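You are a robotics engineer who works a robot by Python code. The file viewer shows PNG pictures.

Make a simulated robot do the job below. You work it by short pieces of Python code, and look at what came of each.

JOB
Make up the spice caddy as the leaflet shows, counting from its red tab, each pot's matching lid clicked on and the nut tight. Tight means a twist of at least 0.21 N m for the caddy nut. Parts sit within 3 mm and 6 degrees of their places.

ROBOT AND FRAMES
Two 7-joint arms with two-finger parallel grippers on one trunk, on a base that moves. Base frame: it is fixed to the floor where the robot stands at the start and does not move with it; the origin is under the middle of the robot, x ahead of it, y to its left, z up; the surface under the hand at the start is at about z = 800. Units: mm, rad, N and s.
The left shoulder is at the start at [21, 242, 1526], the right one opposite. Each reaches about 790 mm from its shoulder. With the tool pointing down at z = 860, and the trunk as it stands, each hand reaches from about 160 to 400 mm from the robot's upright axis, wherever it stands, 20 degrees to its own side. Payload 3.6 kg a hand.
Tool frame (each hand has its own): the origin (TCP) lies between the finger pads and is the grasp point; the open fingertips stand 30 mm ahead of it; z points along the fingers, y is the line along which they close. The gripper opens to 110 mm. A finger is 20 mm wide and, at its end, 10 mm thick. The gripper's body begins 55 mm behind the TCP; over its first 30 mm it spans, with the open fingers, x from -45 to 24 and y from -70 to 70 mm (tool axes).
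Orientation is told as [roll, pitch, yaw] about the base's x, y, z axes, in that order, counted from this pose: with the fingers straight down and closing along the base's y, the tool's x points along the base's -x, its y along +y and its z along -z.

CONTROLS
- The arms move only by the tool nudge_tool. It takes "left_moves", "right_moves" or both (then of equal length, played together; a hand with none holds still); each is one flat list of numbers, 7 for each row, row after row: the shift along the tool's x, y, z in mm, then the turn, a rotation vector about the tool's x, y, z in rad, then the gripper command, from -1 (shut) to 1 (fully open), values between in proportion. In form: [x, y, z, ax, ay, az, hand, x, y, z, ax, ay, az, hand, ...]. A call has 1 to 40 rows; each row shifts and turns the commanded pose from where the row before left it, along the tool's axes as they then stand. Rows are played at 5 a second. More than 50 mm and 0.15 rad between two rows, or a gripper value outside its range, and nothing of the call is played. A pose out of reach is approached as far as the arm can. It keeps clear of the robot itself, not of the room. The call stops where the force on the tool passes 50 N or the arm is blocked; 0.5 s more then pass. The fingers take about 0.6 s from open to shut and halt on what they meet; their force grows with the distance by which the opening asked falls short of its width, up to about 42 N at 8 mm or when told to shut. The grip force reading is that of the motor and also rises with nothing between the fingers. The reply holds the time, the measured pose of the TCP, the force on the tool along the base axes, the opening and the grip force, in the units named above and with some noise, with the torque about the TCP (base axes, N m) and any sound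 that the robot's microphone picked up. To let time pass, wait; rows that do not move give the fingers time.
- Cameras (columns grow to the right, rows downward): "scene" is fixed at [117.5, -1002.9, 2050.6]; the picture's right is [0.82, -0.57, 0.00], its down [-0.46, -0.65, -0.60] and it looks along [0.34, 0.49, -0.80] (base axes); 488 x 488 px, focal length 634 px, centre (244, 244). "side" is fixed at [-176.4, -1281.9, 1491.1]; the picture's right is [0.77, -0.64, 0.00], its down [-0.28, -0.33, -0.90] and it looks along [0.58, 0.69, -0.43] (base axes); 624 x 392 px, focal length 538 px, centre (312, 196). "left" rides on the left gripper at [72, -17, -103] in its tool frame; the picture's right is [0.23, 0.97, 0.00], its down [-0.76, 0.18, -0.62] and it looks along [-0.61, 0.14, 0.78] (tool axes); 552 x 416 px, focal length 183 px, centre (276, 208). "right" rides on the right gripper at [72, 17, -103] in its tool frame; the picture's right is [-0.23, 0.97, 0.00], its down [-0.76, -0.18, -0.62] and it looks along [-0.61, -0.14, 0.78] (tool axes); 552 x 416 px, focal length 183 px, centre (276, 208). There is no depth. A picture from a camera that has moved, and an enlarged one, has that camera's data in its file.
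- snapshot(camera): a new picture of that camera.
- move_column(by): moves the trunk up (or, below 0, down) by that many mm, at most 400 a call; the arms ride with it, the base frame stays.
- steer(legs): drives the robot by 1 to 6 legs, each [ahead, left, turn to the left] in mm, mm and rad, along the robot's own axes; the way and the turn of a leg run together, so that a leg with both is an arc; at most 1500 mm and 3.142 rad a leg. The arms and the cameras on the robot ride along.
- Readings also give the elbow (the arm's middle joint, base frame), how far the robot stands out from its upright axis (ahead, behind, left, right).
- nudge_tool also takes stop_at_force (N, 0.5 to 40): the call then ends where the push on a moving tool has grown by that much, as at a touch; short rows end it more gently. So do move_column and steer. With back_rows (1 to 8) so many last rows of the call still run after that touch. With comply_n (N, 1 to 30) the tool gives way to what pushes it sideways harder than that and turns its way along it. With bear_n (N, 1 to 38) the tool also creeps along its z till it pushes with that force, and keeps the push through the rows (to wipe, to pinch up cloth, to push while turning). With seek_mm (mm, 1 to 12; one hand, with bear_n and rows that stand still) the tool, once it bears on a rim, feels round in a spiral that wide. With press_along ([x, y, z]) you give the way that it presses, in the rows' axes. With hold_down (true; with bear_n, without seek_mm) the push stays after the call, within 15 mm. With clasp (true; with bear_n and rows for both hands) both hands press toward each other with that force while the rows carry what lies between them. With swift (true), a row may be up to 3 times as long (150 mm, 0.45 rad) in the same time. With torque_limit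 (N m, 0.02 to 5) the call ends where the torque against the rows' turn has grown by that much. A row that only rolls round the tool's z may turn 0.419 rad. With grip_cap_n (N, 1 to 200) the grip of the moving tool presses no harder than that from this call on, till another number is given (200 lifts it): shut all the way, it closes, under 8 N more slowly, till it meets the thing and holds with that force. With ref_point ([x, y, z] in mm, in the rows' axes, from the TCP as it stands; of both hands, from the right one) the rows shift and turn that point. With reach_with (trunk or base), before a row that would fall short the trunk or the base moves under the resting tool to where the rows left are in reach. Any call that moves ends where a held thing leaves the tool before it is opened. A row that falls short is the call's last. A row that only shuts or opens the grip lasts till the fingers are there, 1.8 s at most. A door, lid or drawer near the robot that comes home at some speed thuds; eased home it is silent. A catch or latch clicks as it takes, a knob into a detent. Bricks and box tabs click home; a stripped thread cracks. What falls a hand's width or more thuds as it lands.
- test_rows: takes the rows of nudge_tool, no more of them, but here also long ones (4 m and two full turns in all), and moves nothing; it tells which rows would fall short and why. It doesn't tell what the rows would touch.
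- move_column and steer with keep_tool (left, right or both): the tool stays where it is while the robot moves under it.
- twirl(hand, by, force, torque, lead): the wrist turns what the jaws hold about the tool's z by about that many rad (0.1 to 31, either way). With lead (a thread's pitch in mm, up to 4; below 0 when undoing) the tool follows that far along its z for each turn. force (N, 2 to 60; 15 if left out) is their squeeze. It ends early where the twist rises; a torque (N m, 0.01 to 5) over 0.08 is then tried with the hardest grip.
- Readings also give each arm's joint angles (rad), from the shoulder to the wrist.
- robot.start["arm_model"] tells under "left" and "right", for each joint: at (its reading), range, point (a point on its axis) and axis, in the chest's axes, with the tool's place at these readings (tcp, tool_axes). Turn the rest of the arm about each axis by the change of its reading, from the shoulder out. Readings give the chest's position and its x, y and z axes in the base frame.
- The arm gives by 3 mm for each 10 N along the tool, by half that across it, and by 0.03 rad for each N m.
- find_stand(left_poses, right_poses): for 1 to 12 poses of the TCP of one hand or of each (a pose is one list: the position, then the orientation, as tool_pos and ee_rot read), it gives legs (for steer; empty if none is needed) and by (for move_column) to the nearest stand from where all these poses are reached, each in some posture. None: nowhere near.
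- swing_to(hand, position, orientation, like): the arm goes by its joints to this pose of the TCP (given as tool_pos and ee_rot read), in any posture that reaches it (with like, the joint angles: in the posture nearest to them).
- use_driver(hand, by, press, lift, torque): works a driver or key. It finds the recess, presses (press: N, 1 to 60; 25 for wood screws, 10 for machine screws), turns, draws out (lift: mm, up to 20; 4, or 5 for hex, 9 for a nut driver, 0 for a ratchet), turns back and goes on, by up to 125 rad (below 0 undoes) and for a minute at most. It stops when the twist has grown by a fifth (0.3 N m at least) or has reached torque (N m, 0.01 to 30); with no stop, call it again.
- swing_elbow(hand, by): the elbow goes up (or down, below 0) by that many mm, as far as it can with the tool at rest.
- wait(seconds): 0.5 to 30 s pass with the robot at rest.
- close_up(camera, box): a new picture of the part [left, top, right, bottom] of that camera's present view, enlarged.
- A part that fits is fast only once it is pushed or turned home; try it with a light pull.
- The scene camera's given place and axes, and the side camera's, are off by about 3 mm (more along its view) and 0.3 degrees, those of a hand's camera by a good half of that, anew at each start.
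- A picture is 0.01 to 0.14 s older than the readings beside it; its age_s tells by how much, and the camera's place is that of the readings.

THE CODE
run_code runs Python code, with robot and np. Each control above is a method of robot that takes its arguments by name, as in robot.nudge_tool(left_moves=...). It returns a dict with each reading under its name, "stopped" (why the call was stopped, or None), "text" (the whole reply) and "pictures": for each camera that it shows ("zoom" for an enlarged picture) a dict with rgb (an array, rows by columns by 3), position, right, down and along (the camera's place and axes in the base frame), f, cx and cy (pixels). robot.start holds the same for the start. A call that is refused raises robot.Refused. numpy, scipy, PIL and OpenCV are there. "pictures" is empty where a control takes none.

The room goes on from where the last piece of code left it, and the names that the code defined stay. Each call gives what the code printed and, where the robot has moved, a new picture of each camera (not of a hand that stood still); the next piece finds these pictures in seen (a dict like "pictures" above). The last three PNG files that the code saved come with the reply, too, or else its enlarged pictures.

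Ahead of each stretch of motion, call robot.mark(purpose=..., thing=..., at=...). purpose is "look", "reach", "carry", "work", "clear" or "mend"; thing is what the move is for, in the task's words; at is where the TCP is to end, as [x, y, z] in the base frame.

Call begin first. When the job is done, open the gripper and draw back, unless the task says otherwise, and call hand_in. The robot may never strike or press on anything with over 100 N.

Request:
begin()

```text
The code runs in /workdir/runs/start0.
time_s: 0.0
left_tool_pos: [393.4, 116.2, 1152.3]
left_ee_rot: [0.002, 0.0, 0.0]
left_force: [0.3, 0.2, -0.5]
left_wrist_torque: [-0.04, -0.02, 0.0]
left_grip_width: 110.1
left_grip_force: 0.0
left_joint angles: [0.305, -0.086, -0.321, 1.728, 1.243, -2.786, 1.566]
left_elbow: [140.8, 207.9, 1238.3]
right_tool_pos: [445.0, -281.5, 1180.1]
right_ee_rot: [0.001, -0.001, 0.0]
right_force: [0.6, 1.0, 0.5]
right_wrist_torque: [-0.04, 0.03, 0.02]
right_grip_width: 109.7
right_grip_force: 0.0
right_joint angles: [0.503, -0.225, 0.368, 1.635, 1.58, 2.71, 1.569]
right_elbow: [192.4, -184.0, 1269.2]
trunk travel left (down, up): [-639.0, 124.0]
robot x, y, heading: [0.9, -2.0, -0.0]
stands out: [492.0, 270.0, 300.0, 352.0]
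chest position: [2.8, -0.5, 1525.7]
chest axes: [[1.0, 0.0, -0.004], [0.0, 1.0, 0.0], [0.004, 0.0, 1.0]]
at 0 s; pictures: scene, right, left, side
```

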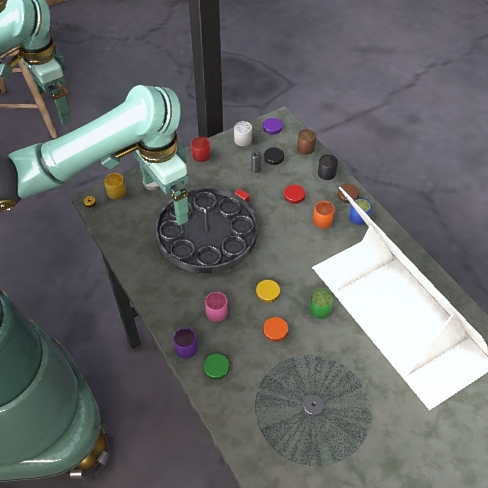

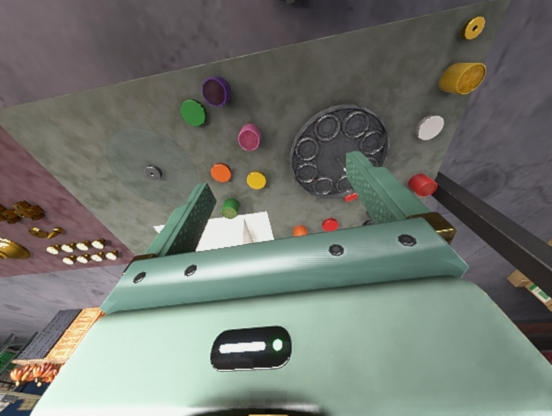

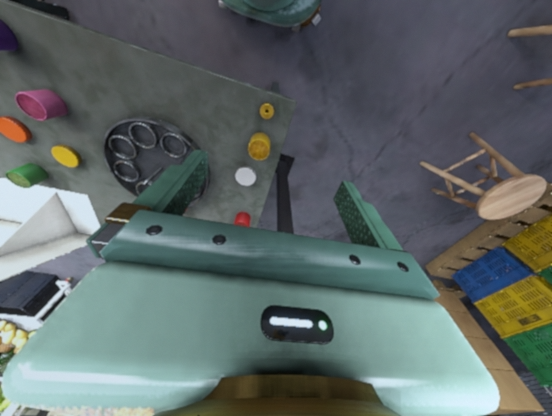

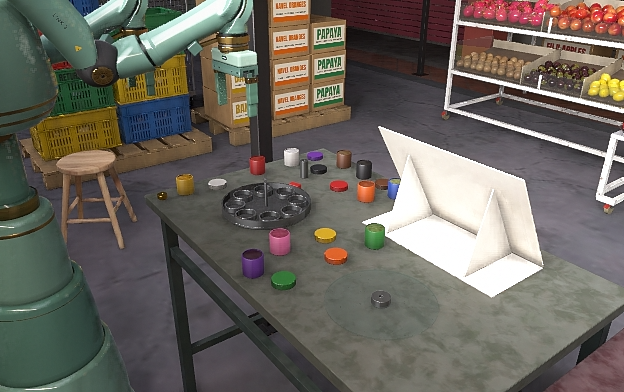

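```python
import numpy as np, cv2
from PIL import Image
print(robot.start.keys())
print(robot.start['arm_model'])
for k,v in robot.start['pictures'].items():
    print(k,{a:(b if a!='rgb' else b.shape) for a,b in v.items()})
def save(p,name):
    Image.fromarray(np.asarray(p['rgb']).astype(np.uint8)).save(name)
r=robot.close_up(camera='scene',box=[60,90,280,310]); print(r['text']); 
z1=r['pictures']['zoom']; print({a:(b if a!='rgb' else b.shape) for a,b in z1.items()}); save(z1,'a.png')
r=robot.close_up(camera='scene',box=[210,90,400,280]); z2=r['pictures']['zoom'];save(z2,'b.png')
r=robot.close_up(camera='scene',box=[160,260,390,480]); z3=r['pictures']['zoom'];save(z3,'c.png')
```

```text
dict_keys(['stopped', 'text', 'time_s', 'left_tool_pos', 'left_ee_rot', 'left_force', 'left_wrist_torque', 'left_grip_width', 'left_grip_force', 'left_joint angles', 'left_elbow', 'right_tool_pos', 'right_ee_rot', 'right_force', 'right_wrist_torque', 'right_grip_width', 'right_grip_force', 'right_joint angles', 'right_elbow', 'trunk travel left (down, up)', 'robot x, y, heading', 'stands out', 'chest position', 'chest axes', 'pictures', 'arm_model'])
{'left': {'at': [0.30543, -0.08639, -0.32149, 1.72718, 1.2432, -2.78555, 1.56556], 'range': [[-1.15192, 2.96706], [-0.40143, 2.56563], [-2.56563, 2.56563], [0.03491, 2.51327], [-2.86234, 2.86234], [-2.86234, 2.86234], [-3.00197, 3.00197]], 'point': [[19.5, 173.7, 0.3], [19.5, 241.8, 0.2], [47.5, 233.7, -88.7], [139.2, 205.7, -287.1], [229.2, 174.3, -271.0], [393.5, 116.1, -181.8], [393.7, 116.1, -236.8]], 'axis': [[0.0, -1.0, 0.0], [0.9536, 0.0, 0.301], [-0.2999, 0.0863, 0.9501], [-0.3259, -0.9452, -0.017], [-0.8389, 0.2975, -0.4557], [-0.8677, -0.0045, 0.497], [-0.0037, 0.0001, 1.0]], 'slides': [False, False, False, False, False, False,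 False], 'tcp': [394.2, 116.1, -371.8], 'tool_axes': [[-1.0, 0.0, -0.0037], [0.0, 1.0, -0.0001], [0.0037, -0.0001, -1.0]]}, 'right': {'at': [0.50231, -0.22445, 0.36757, 1.63607, 1.5804, 2.7105, 1.56835], 'range': [[-1.15192, 2.96706], [-0.40143, 2.56563], [-2.56563, 2.56563], [0.03491, 2.51327], [-2.86234, 2.86234], [-2.86234, 2.86234], [-3.00197, 3.00197]], 'point': [[19.5, -173.6, 0.3], [19.5, -241.7, 0.3], [63.4, -220.8, -79.7], [191.0, -182.4, -255.2], [282.2, -210.2, -239.3], [443.5, -281.5, -154.2], [443.8, -281.5, -209.2]], 'axis': [[0.0, -1.0, 0.0], [-0.8763, 0.0, -0.4818], [0.4697, 0.2225, -0.8543], [-0.2148, -0.9098, -0.3551], [0.8238, -0.364, 0.4345], [0.8681, -0.0021, -0.4965], [0.0043, 0.0003, -1.0]], 'slides': [False, False, False, False, False, False, False], 'tcp': [444.3, -281.4, -344.2], 'tool_axes': [[-1.0, 0.0001, -0.0043], [0.0001, 1.0, 0.0003], [0.0043, 0.0003, -1.0]]}}
scene {'position': array([  117.5, -1002.9,  2050.6]), 'right': array([ 0.8198, -0.5727,  0.    ]), 'down': array([-0.4572, -0.6545, -0.6021]), 'along': array([ 0.3448,  0.4936, -0.7984]), 'f': 634.4, 'cx': 244.0, 'cy': 244.0, 'age_s': 0.044, 'rgb': (488, 488, 3)}
right {'position': array([ 372.6, -264.6, 1282.4]), 'right': array([0.2277, 0.9737, 0.0014]), 'down': array([ 0.7608, -0.1788,  0.6239]), 'along': array([ 0.6077, -0.1408, -0.7815]), 'f': 182.7, 'cx': 276.0, 'cy': 208.0, 'age_s': 0.043, 'rgb': (416, 552, 3)}
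left {'position': array([ 323.3,   99.4, 1255. ]), 'right': array([-2.276e-01,  9.738e-01,  3.000e-04]), 'down': array([0.7625, 0.1781, 0.622 ]), 'along': array([ 0.6057,  0.1418, -0.7831]), 'f': 182.7, 'cx': 276.0, 'cy': 208.0, 'age_s': 0.028, 'rgb': (416, 552, 3)}
side {'position': array([ -176.4, -1281.9,  1491.1]), 'right': array([ 0.7675, -0.641 ,  0.    ]), 'down': array([-0.276 , -0.3304, -0.9026]), 'along': array([ 0.5786,  0.6927, -0.4305]), 'f': 538.5, 'cx': 312.0, 'cy': 196.0, 'age_s': 0.047, 'rgb': (392, 624, 3)}
2.22 times; it has an f, cx and cy of its own
{'position': array([  117.5, -1002.9,  2050.6]), 'right': array([ 0.8198, -0.5727,  0.    ]), 'down': array([-0.4572, -0.6545, -0.6021]), 'along': array([ 0.3448,  0.4936, -0.7984]), 'f': 1407.2, 'cx': 408.1, 'cy': 341.6, 'age_s': 0.044, 'rgb': (488, 488, 3)}
at 0 s; pictures: a.png, b.png, c.png
```

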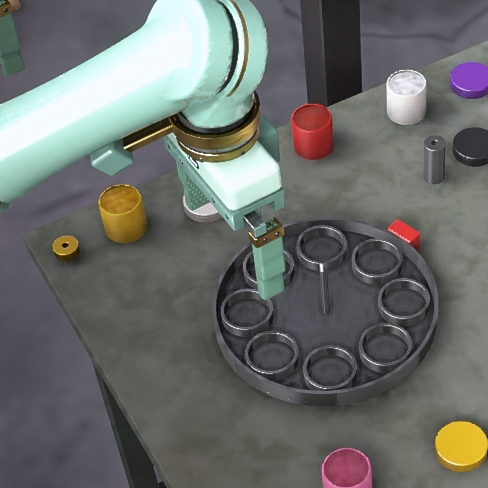

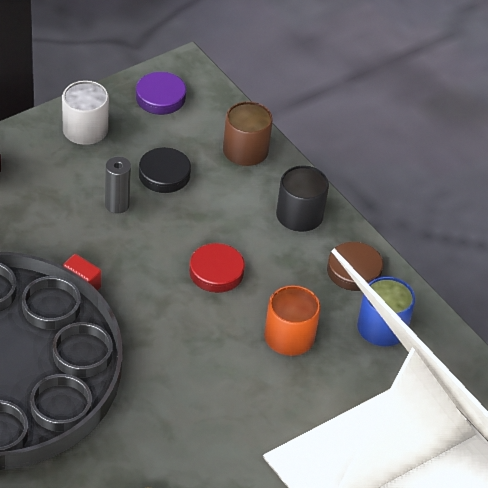

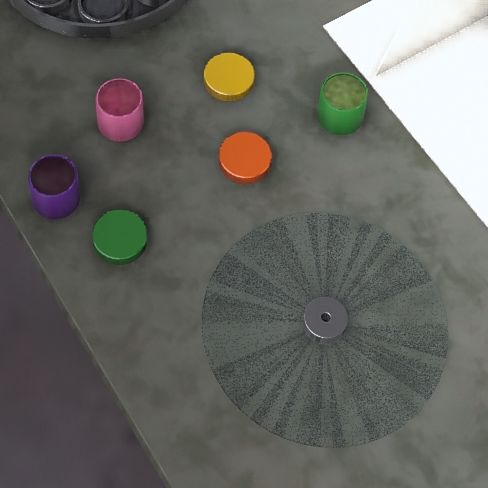

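```python
S=robot.start['pictures']
def ray(p,u,v):
    d=np.array(p['along'])+np.array(p['right'])*(u-p['cx'])/p['f']+np.array(p['down'])*(v-p['cy'])/p['f']
    return np.array(p['position'],float),d/np.linalg.norm(d)
def onz(p,u,v,z):
    o,d=ray(p,u,v); return o+d*(z-o[2])/d[2]
def proj(p,X):
    X=np.asarray(X,float)-np.array(p['position'])
    w=X@np.array(p['along'])
    return np.stack([p['cx']+p['f']*(X@np.array(p['right']))/w,p['cy']+p['f']*(X@np.array(p['down']))/w],-1)
def tri(obs):
    A=np.zeros((3,3));b=np.zeros(3);R=[]
    for p,u,v in obs:
        o,d=ray(p,u,v);M=np.eye(3)-np.outer(d,d);A+=M;b+=M@o;R.append((o,M))
    X=np.linalg.solve(A,b)
    return X,[round(float(np.linalg.norm(M@(X-o))),1) for o,M in R]
np.set_printoptions(precision=1,suppress=True)
def zoom(cam,box,name=None):
    z=robot.close_up(camera=cam,box=box)['pictures']['zoom']
    if name: save(z,name)
    return z
s1=zoom('side',[140,130,330,260],'a.png')
s2=zoom('side',[270,120,460,250],'b.png')
s3=zoom('side',[330,100,570,320],'c.png')
print(s1['rgb'].shape)
```

```text
(392, 624, 3)
at 0 s; pictures: a.png, b.png, c.png
```

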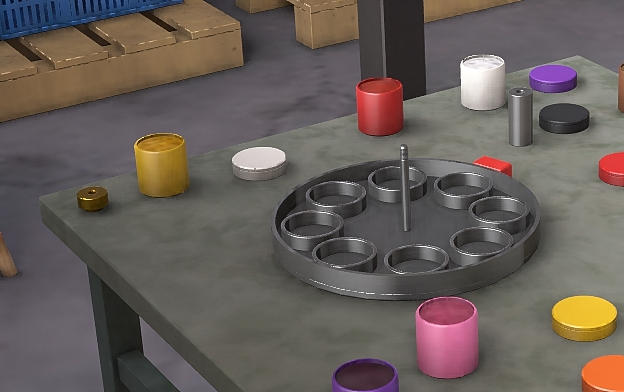

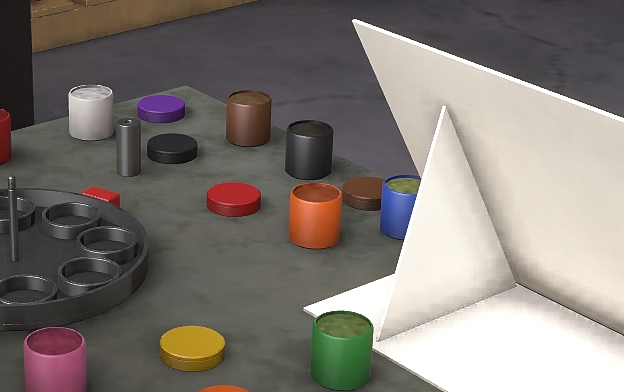

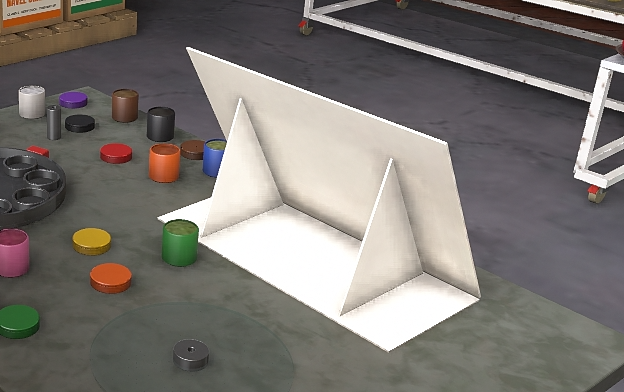

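```python
sc=S['scene'];sd=S['side']
pts={
'leafTL':[(z2,333,249),(s3,188,47)],
'leafTR':[(sc,487,352),(s3,447,142)],
'leafbaseL':[(z2,264,456),(s3,157,218)],
'leafbaseR':[(sc,430,408),(s3,388,350)],
'tabcornerNL':[(z1,24,236),(s1,40,198)],
'tabcornerFL':[(z2,192,42),(s2,186,86)],
'nut':[(z1,65.5,244.5),(s1,92,191)],
'rodbase':[(z1,326,313),(s1,406.5,230)],
'rodtop':[(s1,404,145),(z1,322,256)],
'sleeve':[(z2,118,164),(s2,128,121)],
'hub':[(z3,326,317),(s3,191,348)],
'Pyellow':[(z1,121,202),(s1,160,143)],
'Pred':[(z1,312,118),(s1,379,86)],
'Pwhite':[(z2,85,97),(s2,90.5,92)],
'Pbrown':[(z2,248,118),(s2,249,98)],
'Pblack':[(z2,303,183),(s2,309.5,129)],
'Porange':[(z2,294,304),(s2,316,193)],
'Ppink':[(z3,119.5,96),(s1,447,309)],
'Pgreen':[(z3,344,90),(s2,343,324)],
'Lpurple':[(z2,161,88),(s2,161,104)],
'Lblack':[(z2,165,165),(s2,172,142)],
'Lred':[(z2,217,263),(s2,234,193)],
'Lyellow':[(z3,229,73),(s2,193,341)],
'Lorange':[(z3,246,153),(s3,111,274)],
'Lgreen':[(z3,120,233),(s3,17,318)],
'tab':[(z2,83,267),(s2,101,193)],
}
for k,o in pts.items():
    print(k,*tri(o))
print(onz(s3,481,297,800))
```

```text
leafTL [ 795.2 -384.2 1061.6] [0.9, 0.9]
leafTR [ 742.5 -823.  1076.8] [4.8, 4.8]
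leafbaseL [ 753.1 -381.   798. ] [0.6, 0.6]
leafbaseR [ 731.5 -797.5  796.6] [0.4, 0.4]
tabcornerNL [376.1 163.8 793.9] [0.7, 0.7]
tabcornerFL [1051.   122.9  795.3] [0.2, 0.2]
nut [406.1 105.7 813.6] [0.3, 0.3]
rodbase [ 602.7 -146.6  804.8] [0.1, 0.1]
rodtop [ 611.1 -134.4  886. ] [0.8, 0.8]
sleeve [831.1 -36.2 854. ] [0.3, 0.3]
hub [ 533.  -658.3  814.4] [0.5, 0.5]
Pyellow [480.2  98.5 846.5] [0.8, 0.8]
Pred [737.2  89.8 845. ] [0.6, 0.6]
Pwhite [864.6  71.5 847.4] [0.4, 0.4]
Pbrown [988.9 -54.  846.6] [0.3, 0.3]
Pblack [ 976.  -161.5  846.2] [0.5, 0.5]
Porange [ 865.8 -281.5  845.1] [0.3, 0.3]
Ppink [ 497.5 -351.9  846.2] [0.4, 0.4]
Pgreen [ 696.7 -480.7  844.3] [0.8, 0.8]
Lpurple [966.6  69.9 808.3] [0.4, 0.4]
Lblack [896.9 -31.3 811. ] [0.3, 0.3]
Lred [ 858.  -173.4  810. ] [0.3, 0.3]
Lyellow [ 624.1 -376.4  809.3] [0.9, 0.9]
Lorange [ 580.3 -465.8  806.8] [0.4, 0.4]
Lgreen [ 420.9 -466.1  805.2] [0.3, 0.3]
tab [ 736.7 -108.8  822.7] [0.1, 0.1]
[ 922.3 -811.7  800. ]
at 0 s; pictures: none, as the robot has not moved
```

```python
L0=S['left'];R0=S['right']
print('post foot L',onz(L0,286,160,0), onz(L0,280,156,0),onz(L0,294,158,0))
print('post from scene/side', tri([(sc,209,100),(sd,261,100)]))
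a=zoom('left',[200,60,420,240],'a.png')
b=zoom('side',[0,100,330,392],'b.png')
c=zoom('scene',[0,200,280,488],'c.png')
def fs(**k):
    r=robot.find_stand(**k); print(r if not isinstance(r,dict) else r.get('text'))
fs(right_poses=[[989,-54,830,0,0,0]])
fs(left_poses=[[989,-54,830,0,0,0]])
fs(right_poses=[[700,-150,830,0,0,0]])
fs(right_poses=[[600,-150,830,0,0,0]])
fs(right_poses=[[850,-450,1250,0,0,0]])
```

```text
post foot L [844.3 296.    0. ] [824.8 246.4   0. ] [816.5 348.2   0. ]
post from scene/side (array([ 716. ,   11. , 1059.8]), [7.4, 7.4])
legs: [[450.0, 450.0, 0.0]]
by: -500.0
legs: [[1200.0, -225.0, 0.0]]
by: -100.0
legs: [[150.0, 0.0, 0.0]]
by: -400.0
legs: []
by: -500.0
legs: [[225.0, -225.0, 0.0], [0.0, 0.0, 0.524]]
by: -100.0
at 0 s; pictures: scene, side, a.png, b.png, c.png
```

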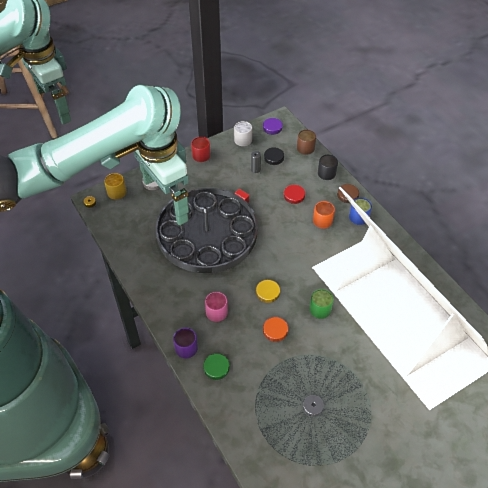

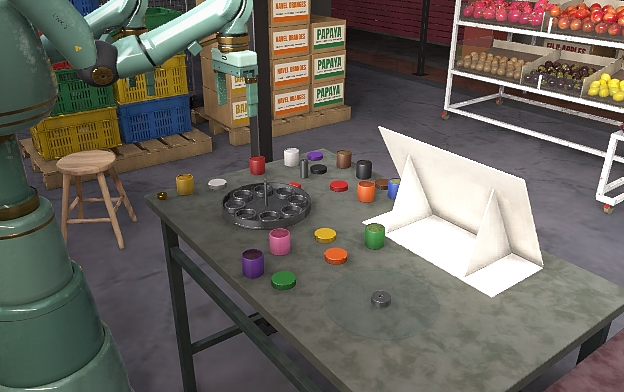

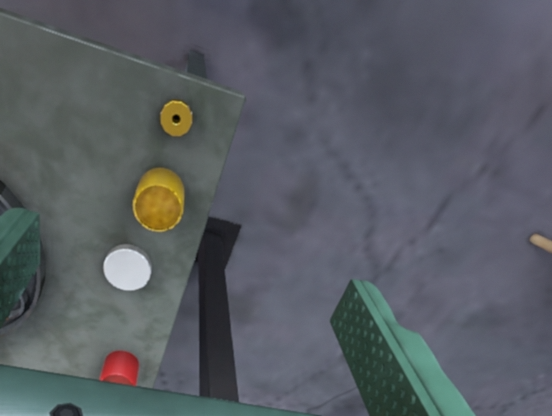

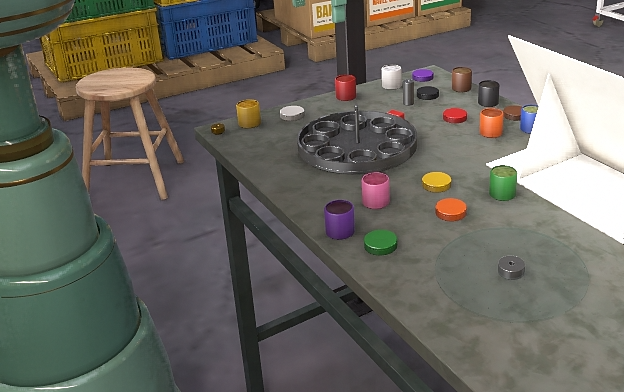

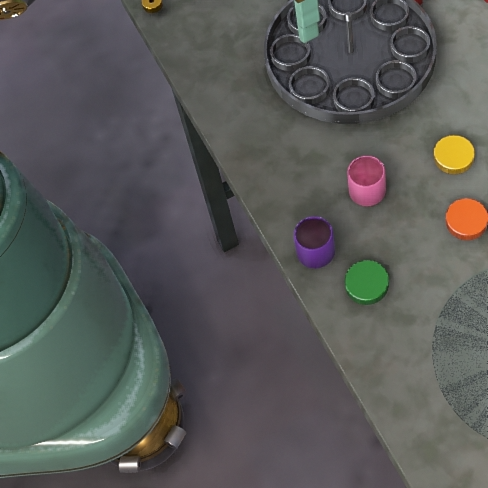

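```python
def grid_img(p,name,scale=2,step=20,pts=None):
    im=cv2.resize(np.asarray(p['rgb']).astype(np.uint8),None,fx=scale,fy=scale,interpolation=cv2.INTER_CUBIC)
    if pts is not None:
        for X in pts:
            u,v=proj(p,X)
            if np.isfinite(u) and abs(u)<5000 and abs(v)<5000: cv2.circle(im,(int(round(u*scale)),int(round(v*scale))),2,(255,0,0),-1)
    Image.fromarray(im).save(name)
def ony(p,u,v,y):
    o,d=ray(p,u,v); return o+d*(y-o[1])/d[1]
def onx(p,u,v,x):
    o,d=ray(p,u,v); return o+d*(x-o[0])/d[0]
for u,v in [(54,30),(48,100),(33,135),(33,170),(50,205),(53,245),(72,265),(77,315),(100,345),(122,385)]:
    print((u,v),ony(sd,u,v,-20))
print('base scene', onz(c,180,400,40), onz(c,170,380,120), onz(c,130,470,30))
print('leg foot',onz(c,228,250,0))
print('table corners', onz(sd,624,289,796), onz(sd,352,390,796),onz(sd,550,390,796), onz(sc,241,487,796))
for u,v in [(232,200),(236,215),(440,392),(470,392)]:
    print('rail',onx(b,u,v,400))
print('blue',tri([(z2,388,296),(s2,407,185)]),'Lbrown',onz(z2,355,261,810),'Ppurple',tri([(z3,53.5,175),(sd,253,255)]),'Lwhite',onz(s1,259,157,809))
pts=[[0,0,z] for z in range(0,1600,100)]+[[x,-20,800] for x in range(0,400,50)]+[[x,-20,600] for x in range(0,400,50)]
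grid_img(sd,'a.png',2,pts=pts)
d=zoom('left',[190,0,370,100],'b.png')
e=zoom('right',[0,60,300,290],'c.png')
```

```text
(54, 30) [ 162.6  -20.  1316.7]
(48, 100) [ 121.4  -20.  1171.9]
(33, 135) [  75.7  -20.  1101.1]
(33, 170) [  59.2  -20.  1022. ]
(50, 205) [ 76.9 -20.  928.3]
(53, 245) [ 63.2 -20.  824.8]
(72, 265) [ 94.8 -20.  754.8]
(77, 315) [ 79.9 -20.  607.3]
(100, 345) [119.4 -20.  485.5]
(122, 385) [155.1 -20.  316.6]
base scene [ 175.7 -142.2   40. ] [ 175.8 -132.   120. ] [  39.2 -202.8   30. ]
leg foot [412.  107.6   0. ]
table corners [ 980.1 -968.7  796. ] [ 316.8 -798.   796. ] [  576.4 -1014.8   796. ] [ 319.6 -703.5  796. ]
rail [400.   66.1 643.5]
rail [400.   54.7 609.2]
rail [ 400.  -644.5  617.3]
rail [ 400.  -711.4  669.5]
blue (array([ 946.5, -326.3,  845.9]), [0.2, 0.2]) Lbrown [ 974.6 -251.4  810. ] Ppurple (array([ 392.7, -389.8,  841.7]), [0.7, 0.7]) Lwhite [579.   81.5 809. ]
at 0 s; pictures: a.png, b.png, c.png
```

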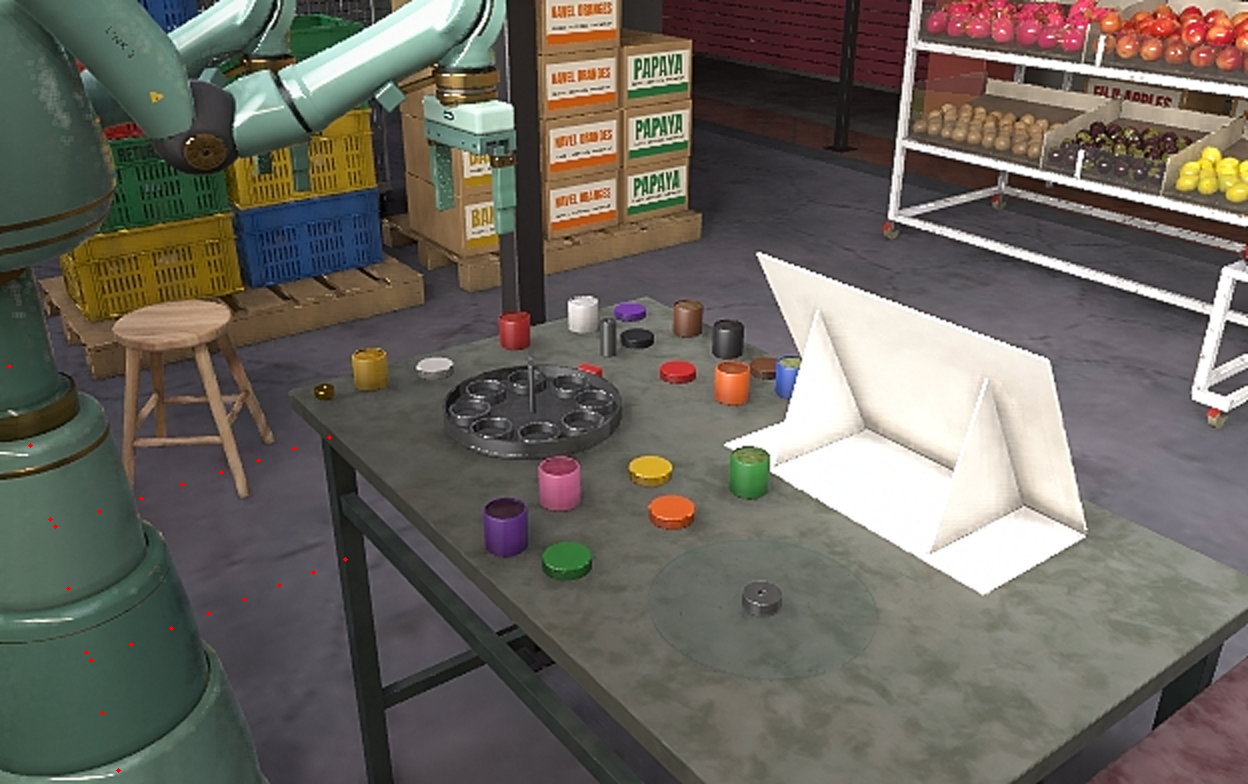

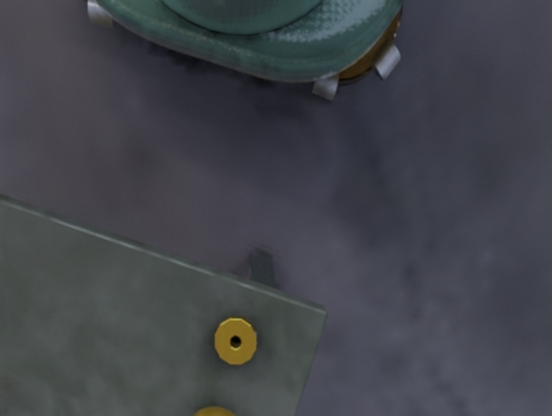

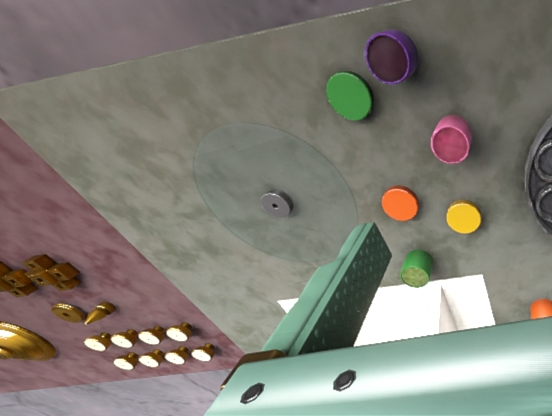

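```python
from scipy.spatial.transform import Rotation as Rot
from scipy.optimize import least_squares
AM=robot.start['arm_model']
R0m=np.diag([-1.,1.,-1.])
def Rrpy(rpy): return Rot.from_euler('xyz',rpy).as_matrix()@R0m
def rpy_of(R): return Rot.from_matrix(R@R0m.T).as_euler('xyz')
def Rz(a): return np.array([[np.cos(a),-np.sin(a),0],[np.sin(a),np.cos(a),0],[0,0,1.]])
def rod(ax,t):
    K=np.array([[0,-ax[2],ax[1]],[ax[2],0,-ax[0]],[-ax[1],ax[0],0]]); return np.eye(3)+np.sin(t)*K+(1-np.cos(t))*K@K
MOD={}
for h in AM:
    m=AM[h]; ax=np.array(m['axis']); ax/=np.linalg.norm(ax,axis=1)[:,None]
    MOD[h]=dict(at=np.array(m['at']),pt=np.array(m['point']),ax=ax,rg=np.array(m['range']),tcp=np.array(m['tcp']),R=np.array(m['tool_axes']).T)
def fk(h,q,full=False):
    m=MOD[h];R=np.eye(3);t=np.zeros(3);P=[];A=[]
    for i in range(7):
        P.append(R@m['pt'][i]+t);A.append(R@m['ax'][i])
        Ri=rod(m['ax'][i],q[i]-m['at'][i]); t=t+R@(m['pt'][i]-Ri@m['pt'][i]); R=R@Ri
    p=R@m['tcp']+t; Rt=R@m['R']
    return (p,Rt,np.array(P),np.array(A)) if full else (p,Rt)
def ik(h,p,R,q0,it=60,marg=0.05,qref=None):
    m=MOD[h];q=np.array(q0,float);lo=m['rg'][:,0]+marg;hi=m['rg'][:,1]-marg
    for k in range(it):
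        pc,Rc,P,A=fk(h,q,True)
        e=np.r_[(p-pc)/300,Rot.from_matrix(R@Rc.T).as_rotvec()]
        J=np.vstack([np.cross(A,pc-P).T/300,A.T])
        if np.linalg.norm(e)<1e-3: break
        w=np.ones(7)
        for _ in range(2):
            Jw=J*w; dq=w*(Jw.T@np.linalg.solve(Jw@Jw.T+1e-3*np.eye(6),e))
            w=np.where(((q<=lo)&(dq<0))|((q>=hi)&(dq>0)),0.,w)
        dq*=min(1,0.4/max(np.abs(dq).max(),1e-9)); q=np.clip(q+dq,lo,hi)
    return q,np.linalg.norm(e),P
np.set_printoptions(precision=2,suppress=True)
for h in MOD:
    p,R,P,A=fk(h,MOD[h]['at'],True); print(h,np.linalg.norm(P[3]-P[1]),np.linalg.norm(P[5]-P[3]),np.linalg.norm(p-P[5]))
    p,R,P,A=fk(h,np.zeros(7),True); print(p,R,P,A,sep='\n')
    for e in [0.035,0.2,0.4,0.6,2.5]:
        q=np.zeros(7);q[3]=e;p,R,P,A=fk(h,q,True);print(e,np.linalg.norm(P[5]-P[1]))
```

```text
left 313.32505485517754 289.4559379249284 190.0012894693086
[  19.81  241.79 -789.74]
[[-1. -0.  0.]
 [-0.  1.  0.]
 [-0.  0. -1.]]
[[  19.5   173.7     0.3 ]
 [  19.47  241.8     0.2 ]
 [  19.44  241.77  -93.35]
 [  48.72  241.81 -311.75]
 [  19.63  241.74 -403.94]
 [  19.74  241.77 -599.74]
 [  19.75  241.77 -654.74]]
[[ 0.   -1.    0.  ]
 [ 1.    0.    0.  ]
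 [-0.    0.    1.  ]
 [ 0.   -1.    0.  ]
 [-0.    0.    1.  ]
 [-0.   -0.87  0.5 ]
 [-0.   -0.    1.  ]]
0.035 600.8755904724583
0.2 602.7687852688368
0.4 599.5759645400525
0.6 590.4020057167103
2.5 245.4901225556643
right 313.3831361129695 289.4443988057119 190.00171051861614
[  19.74 -241.64 -789.71]
[[-1. -0.  0.]
 [-0.  1.  0.]
 [-0.  0. -1.]]
[[  19.5  -173.6     0.3 ]
 [  19.5  -241.7     0.3 ]
 [  19.46 -241.63  -93.32]
 [  48.74 -241.61 -311.72]
 [  19.64 -241.67 -403.89]
 [  19.73 -241.64 -599.71]
 [  19.75 -241.7  -654.71]]
[[ 0.   -1.    0.  ]
 [-1.    0.   -0.  ]
 [ 0.   -0.   -1.  ]
 [ 0.   -1.    0.  ]
 [ 0.    0.   -1.  ]
 [ 0.   -0.87 -0.5 ]
 [ 0.    0.   -1.  ]]
0.035 600.9330258268341
0.2 602.8275420778054
0.4 599.6358318222257
0.6 590.4624355978699
2.5 245.53174504682372
at 0 s; pictures: none, as the robot has not moved
```

```python
CAM={'left':dict(p=np.array([72,-17,-103.]),R=None),'right':dict(p=np.array([72,17,-103.]),R=None)}
for h in CAM:
    Rt=Rrpy(robot.start[h+'_ee_rot']); p=S[h]
    CAM[h]['R']=Rt.T@np.array([p['right'],p['down'],p['along']]).T
    print(h,Rt.T@(p['position']-np.array(robot.start[h+'_tool_pos'])),CAM[h]['R'].T)
def vcam(h,p,R):
    M=R@CAM[h]['R']; return dict(position=p+R@CAM[h]['p'],right=M[:,0],down=M[:,1],along=M[:,2],f=182.7,cx=276.,cy=208.)
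maskL=np.zeros((416,552),np.uint8)
cv2.fillPoly(maskL,[np.array([(0,416),(0,375),(85,240),(118,200),(130,200),(170,165),(200,148),(210,155),(210,185),(195,213),(340,236),(332,198),(343,179),(357,183),(412,246),(440,295),(500,383),(500,416)])],1)
maskL=cv2.dilate(maskL,np.ones((9,9),np.uint8))
leaf=np.array([[795,-384,1062],[770,-803,1062],[922,-812,798],[947,-393,798.]])
lp=np.array([leaf[0]+(leaf[1]-leaf[0])*a+(leaf[3]-leaf[0])*b for a in np.linspace(0,1,9) for b in np.linspace(0,1,6)])
def chest_of(bx,by,hd,sz): return np.array([bx+2*np.cos(hd),by+2*np.sin(hd),sz]),Rz(hd)
cp,cR=chest_of(190,-220,np.radians(-65),1525.7)
sh=cp+cR@np.array([19.5,241.8,0]); print(sh)
res=[]
rng=np.random.default_rng(0)
for i in range(60000):
    w=np.array([rng.uniform(780,980),rng.uniform(-600,-300),rng.uniform(1330,1560)])
    if np.linalg.norm(w-sh)>580: continue
    yaw=np.radians(rng.uniform(-190,10)); tl=rng.uniform(-.5,.5,2)
    R=Rot.from_rotvec([tl[0],tl[1],0]).as_matrix()@Rrpy([0,0,yaw]); p=w+190*R[:,2]
    if p[2]<1160: continue
    cam=vcam('left',p,R); uv=proj(cam,lp)
    if uv.min()<8 or uv[:,0].max()>544 or uv[:,1].max()>408: continue
    if maskL[uv[:,1].astype(int),uv[:,0].astype(int)].any(): continue
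    g=uv.reshape(9,6,2); rv=np.linalg.norm(np.diff(g,axis=1),axis=2).min()/61; rh=np.linalg.norm(np.diff(g,axis=0),axis=2).min()/52
    res.append((min(rv,rh),np.degrees(yaw),tl,p,R))
res.sort(key=lambda r:-r[0]); print(len(res))
for lo,hi in [(-190,-150),(-150,-110),(-110,-70),(-70,-30),(-30,10)]:
    n=0
    for r in res:
        if lo<=r[1]<hi:
            q,e,P=ik('left',cR.T@(r[3]-cp),cR.T@r[4],MOD['left']['at'])
            if e<2e-3:
                print(round(r[0],3),round(r[1]),r[2],r[3],q); n+=1
                if n>=2:break
```

```text
left [  70.1   -16.59 -102.73] [[ 0.23  0.97  0.  ]
 [-0.76  0.18 -0.62]
 [-0.61  0.14  0.78]]
right [  72.3    17.   -102.36] [[-0.23  0.97 -0.  ]
 [-0.76 -0.18 -0.62]
 [-0.61 -0.14  0.78]]
[ 418.23 -137.3  1525.7 ]
1331
0.416 -182 [0.18 0.25] [ 888.92 -348.78 1268.2 ] [ 0.94  0.86 -0.33  0.77  2.02 -2.77 -1.24]
0.41 -186 [0.09 0.2 ] [ 867.25 -382.59 1234.08] [ 0.77  0.67  0.08  0.94  1.68 -2.77 -1.33]
0.294 -147 [0.28 0.33] [ 762.4  -364.16 1300.02] [ 0.9   1.11 -0.78  1.42  2.78 -2.81  0.07]
0.266 -144 [0.13 0.35] [ 764.88 -345.11 1309.65] [ 0.6   1.13 -0.35  1.52  2.76 -2.81  0.09]
0.195 -72 [ 0.   -0.47] [ 941.37 -365.41 1365.83] [ 0.69  0.79  0.13  1.42  1.18 -2.44  0.39]
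0.189 -105 [-0.27  0.29] [ 883.8  -402.34 1361.4 ] [ 0.97  0.87 -0.04  0.93  2.24 -2.81  0.26]
0.218 -66 [ 0.01 -0.31] [ 985.22 -334.18 1352.13] [ 0.86  0.84  0.12  1.06  1.13 -2.32  0.24]
0.217 -69 [-0.02 -0.47] [ 957.25 -310.85 1334.91] [ 0.5   0.8   0.34  1.47  1.1  -2.31  0.24]
0.171 -18 [-0.48  0.1 ] [ 931.63 -397.52 1306.57] [ 0.92  0.59  0.69  0.93  1.22 -2.47  1.02]
0.169 -16 [-0.48  0.08] [ 922.79 -416.79 1278.54] [ 0.86  0.54  0.67  0.96  1.14 -2.33  0.98]
at 0 s; pictures: none, as the robot has not moved
```

```python
from scipy.spatial.transform import Slerp
ST=dict(robot.start); GR={'left':1.0,'right':1.0}
LOG=[]
def upd(r,show=True,hands=('left','right')):
    for k,v in r.items():
        if k not in('pictures',): ST[k]=v
    LOG.append({k:v for k,v in r.items() if k!='pictures'})
    if show:
        print('t',r.get('time_s'),'stopped:',r.get('stopped'),'base',r.get('robot x, y, heading'),'chest z',ST['chest position'][2])
        for h in hands:
            print(' ',h,ST[h+'_tool_pos'],ST[h+'_ee_rot'],'F',ST[h+'_force'],'T',ST[h+'_wrist_torque'],'w',ST[h+'_grip_width'],ST[h+'_grip_force'],'el',ST[h+'_elbow'],'q',ST[h+'_joint angles'])
        for l in r['text'].split('\n'):
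            if not any(l.startswith(k) for k in ('time_s','left_','right_','trunk','robot x','stands','chest')): print('   >',l)
    return r
def pose(h): return np.array(ST[h+'_tool_pos'],float),Rrpy(ST[h+'_ee_rot'])
def Rdown(yaw_deg): return Rrpy([0,0,np.radians(yaw_deg)])
def gcmd(w): return float(np.clip(w/55.-1,-1,1))
def path(p0,R0,g0,wps,step=45.,rstep=0.135,blend=35.,ease=True,n=None):
    """wps: list of (pos,R,grip); R or grip None = interpolate. returns list of (p,R,g)"""
    P=[np.array(p0,float)]+[np.array(w[0],float) for w in wps]
    seg=np.array([np.linalg.norm(P[i+1]-P[i]) for i in range(len(wps))])+1e-3; s=np.r_[0,np.cumsum(seg)]
    ks=[0]+[i+1 for i,w in enumerate(wps) if w[1] is not None]; Rs=[R0]+[w[1] for w in wps if w[1] is not None]
    if ks[-1]!=len(wps): ks.append(len(wps));Rs.append(Rs[-1])
    kg=[0]+[i+1 for i,w in enumerate(wps) if w[2] is not None]; gs=[g0]+[w[2] for w in wps if w[2] is not None]
    sl=Slerp(s[ks],Rot.from_matrix(np.array(Rs)))
    u=np.unique(np.r_[np.linspace(0,s[-1],600),s]); u=np.clip(u,0,s[-1]); P=np.array(P)
    X=np.stack([np.interp(u,s,P[:,j]) for j in range(3)],1)
    for i in range(1,len(P)-1):
        b=min(blend,seg[i-1]/2,seg[i]/2); m=np.abs(u-s[i])<b
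        if b<0.5: continue
        t=((u[m]-s[i]+b)/(2*b))[:,None]; A=P[i]+(P[i-1]-P[i])*b/seg[i-1]; B=P[i]+(P[i+1]-P[i])*b/seg[i]
        X[m]=(1-t)**2*A+2*t*(1-t)*P[i]+t*t*B
    RR=sl(u); dr=np.linalg.norm((RR[1:]*RR[:-1].inv()).as_rotvec(),axis=1); dp=np.linalg.norm(np.diff(X,axis=0),axis=1)
    c=np.r_[0,np.cumsum(np.maximum(dp/step,dr/rstep)+1e-9)]; C=c[-1]
    def prof(N):
        w=np.ones(N)
        if ease and N>=2: w[0]=.55; w[-1]=.3
        if ease and N>=4: w[-2]=.7
        return w
    N=max(1,int(np.ceil(C)))
    while prof(N).sum()<C: N+=1
    if n: N=max(N,n)
    w=prof(N); cc=np.cumsum(w)/w.sum()*C; uu=np.clip(np.interp(cc,c,u),0,s[-1])
    return [(np.array([np.interp(x,u,X[:,j]) for j in range(3)]),sl(x).as_matrix(),float(np.interp(x,s[kg],gs))) for x in uu]
def rows_of(p,R,L):
    out=[]
    for (p1,R1,g) in L:
        out+=list(R.T@(p1-p))+list(Rot.from_matrix(R.T@R1).as_rotvec())+[g]; p,R=p1,R1
    return [float(x) for x in out]
def go(h,wps,hold=0,show=True,test=False,step=45.,rstep=.135,blend=35.,ease=True,start=None,**kw):
    p,R=start if start is not None else pose(h)
    L=path(p,R,GR[h],wps,step,rstep,blend,ease); L+= [L[-1]]*hold
    rows=rows_of(p,R,L)
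    if test:
        r=robot.test_rows(**{h+'_moves':rows}); print(len(L),'rows:',r['text']); return r
    r=robot.nudge_tool(**{h+'_moves':rows},**kw); GR[h]=L[-1][2]
    return upd(r,show,(h,))
def base(): return np.array(ST['robot x, y, heading'],float)
def heading():
    a=np.array(ST['chest axes'])[0]; return float(np.arctan2(a[1],a[0]))
def leg_to(x,y,hd):
    b=base(); h0=heading(); th=hd-h0; d=Rz(-h0)[:2,:2]@np.array([x-b[0],y-b[1]])
    if abs(th)>1e-4: d=Rz(-th/2)[:2,:2]@d*(th/2)/np.sin(th/2)
    return [float(d[0]),float(d[1]),float(th)]
def virt(stand,p,R):
    """pose as seen from another stand, mapped to the present stand"""
    cp,cR=chest_of(*stand); c0=np.array(ST['chest position']); R0_=Rz(heading())
    return c0+R0_@cR.T@(np.array(p,float)-cp),R0_@cR.T@R
standV=(180,-250,np.radians(-65),1525.7)
cp,cR=chest_of(*standV); sh=cp+cR@np.array([19.5,241.8,0])
res=[]
for i in range(150000):
    w=np.array([rng.uniform(820,980),rng.uniform(-520,-280),rng.uniform(1380,1580)])
    if np.linalg.norm(w-sh)>582: continue
    yaw=np.radians(rng.uniform(-85,-45)); tl=rng.uniform(-.5,.5,2)
    R=Rot.from_rotvec([tl[0],tl[1],0]).as_matrix()@Rrpy([0,0,yaw]); p=w+190*R[:,2]
    cam=vcam('left',p,R); uv=proj(cam,lp)
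    if uv.min()<12 or uv[:,0].max()>540 or uv[:,1].max()>408: continue
    if maskL[uv[:,1].astype(int),uv[:,0].astype(int)].any(): continue
    g=uv.reshape(9,6,2); rv=np.linalg.norm(np.diff(g,axis=1),axis=2).min()/61; rh=np.linalg.norm(np.diff(g,axis=0),axis=2).min()/52
    res.append((min(rv,rh),np.degrees(yaw),tl,p,R,g))
res.sort(key=lambda r:-r[0])
for r in res[:5]:
    print(round(r[0],3),round(r[1]),r[2],r[3],r[5][[0,0,-1,-1],[0,-1,0,-1]].ravel())
    pv,Rv=virt(standV,r[3],r[4]); go('left',[(pv,Rv,1)],test=True)
print(leg_to(180,-250,np.radians(-65)))
```

```text
0.232 -71 [ 0.15 -0.43] [1000.5  -356.01 1399.4 ] [ 21.63  20.86 160.17  72.11  17.92 248.25 124.35 192.76]
16 rows: every row is in reach
0.226 -64 [ 0.06 -0.4 ] [ 966.49 -313.94 1324.98] [ 45.2   36.95 181.33  74.34  14.09 247.67 127.03 187.31]
15 rows: every row is in reach
0.225 -69 [ 0.12 -0.49] [ 979.31 -297.65 1402.42] [ 20.    56.99 149.5   80.17  14.2  256.84 114.05 195.01]
16 rows: every row is in reach
0.223 -69 [ 0.06 -0.49] [ 973.79 -314.85 1405.3 ] [ 28.09  25.53 157.33  58.4   25.98 232.82 120.65 177.19]
16 rows: every row is in reach
0.223 -61 [-0.12 -0.44] [ 946.55 -308.38 1251.28] [ 34.04  16.92 198.2   44.22  19.63 230.06 132.26 163.33]
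14 rows: every row is in reach
[300.1398614199865, -119.22197079118668, -1.1344640137963142]
at 0 s; pictures: scene, side
```

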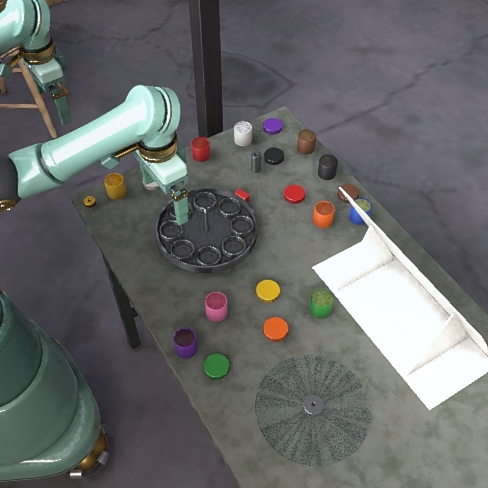

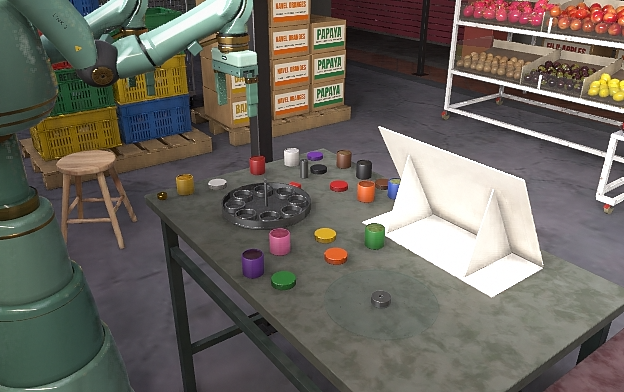

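```python
SZ={'scene':(488,488),'side':(624,392),'left':(552,416),'right':(552,416)}
F0={'scene':634.4,'side':538.5,'left':182.7,'right':182.7}
def mosaic(cam,box,k=6.,name=None):
    W,H=SZ[cam]; l,t,r,b=[float(x) for x in box]; l=max(0,l);t=max(0,t);r=min(W,r);b=min(H,b)
    tw,th=int(np.ceil(W/k)),int(np.ceil(H/k))
    OW,OH=int((r-l)*k),int((b-t)*k); out=np.zeros((OH,OW,3),np.float32); wt=np.zeros((OH,OW),np.float32)
    P=dict(f=F0[cam]*k,cx=(W/2-l)*k,cy=(H/2-t)*k); acc=[]
    nx=max(1,int(np.ceil((r-l-4)/(tw-4))));ny=max(1,int(np.ceil((b-t-4)/(th-4))))
    xs=np.linspace(l,r-tw,nx) if nx>1 else [(l+r-tw)/2]; ys=np.linspace(t,b-th,ny) if ny>1 else [(t+b-th)/2]
    for y in ys:
        for x in xs:
            x=int(np.clip(round(x),0,W-tw)); y=int(np.clip(round(y),0,H-th))
            z=robot.close_up(camera=cam,box=[x,y,x+tw,y+th])['pictures']['zoom']; acc.append(z)
            s=P['f']/z['f']
            M=np.array([[s,0,P['cx']-s*z['cx']+0.5*s-0.5],[0,s,P['cy']-s*z['cy']+0.5*s-0.5]])
            hh,ww=z['rgb'].shape[:2]
            w=np.minimum.outer(np.minimum(np.arange(hh)+1,hh-np.arange(hh)),np.minimum(np.arange(ww)+1,ww-np.arange(ww))).clip(0,12).astype(np.float32)
            im=cv2.warpAffine(np.asarray(z['rgb']).astype(np.float32),M,(OW,OH),flags=cv2.INTER_LINEAR,borderMode=cv2.BORDER_REPLICATE)
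            w=cv2.warpAffine(w,M,(OW,OH)); out+=im*w[...,None]; wt+=w
    P['rgb']=(out/np.maximum(wt,1e-6)[...,None]).clip(0,255).astype(np.uint8)
    for kk in('position','right','down','along'): P[kk]=np.mean([a[kk] for a in acc],0)
    P['n']=len(acc);P['sd']=np.std([a['position'] for a in acc],0)
    if name: save(P,name)
    return P
import time;t0=time.time()
M0={}
M0['scene']=mosaic('scene',[70,100,390,470]);M0['side']=mosaic('side',[140,135,450,345])
M0['right']=mosaic('right',[90,10,500,250]);M0['left']=mosaic('left',[0,10,300,230])
print(time.time()-t0,[(k,m['n'],m['sd'],m['position'],m['rgb'].shape) for k,m in M0.items()])
def crop(P,l,t,r,b,name=None):
    l,t=max(0,int(l)),max(0,int(t))
    Q=dict(P);Q['rgb']=P['rgb'][t:int(b),l:int(r)];Q['cx']=P['cx']-l;Q['cy']=P['cy']-t
    if name: save(Q,name)
    return Q
ca=crop(M0['scene'],450,450,1200,1100,'a.png');cb=crop(M0['side'],0,50,1150,650,'b.png');cc=crop(M0['right'],1100,0,2460,1400,'c.png')
```

```text
49.37106800079346 [('scene', 25, array([0., 0., 0.]), array([  117.5, -1002.9,  2050.6]), (2220, 1920, 3)), ('side', 16, array([0., 0., 0.]), array([ -176.4, -1281.9,  1491.1]), (1260, 1860, 3)), ('right', 20, array([0., 0., 0.]), array([ 372.6, -264.6, 1282.4]), (1440, 2460, 3)), ('left', 16, array([0., 0., 0.]), array([ 323.3,   99.4, 1255. ]), (1320, 1800, 3))]
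at 0 s; pictures: a.png, b.png, c.png
```

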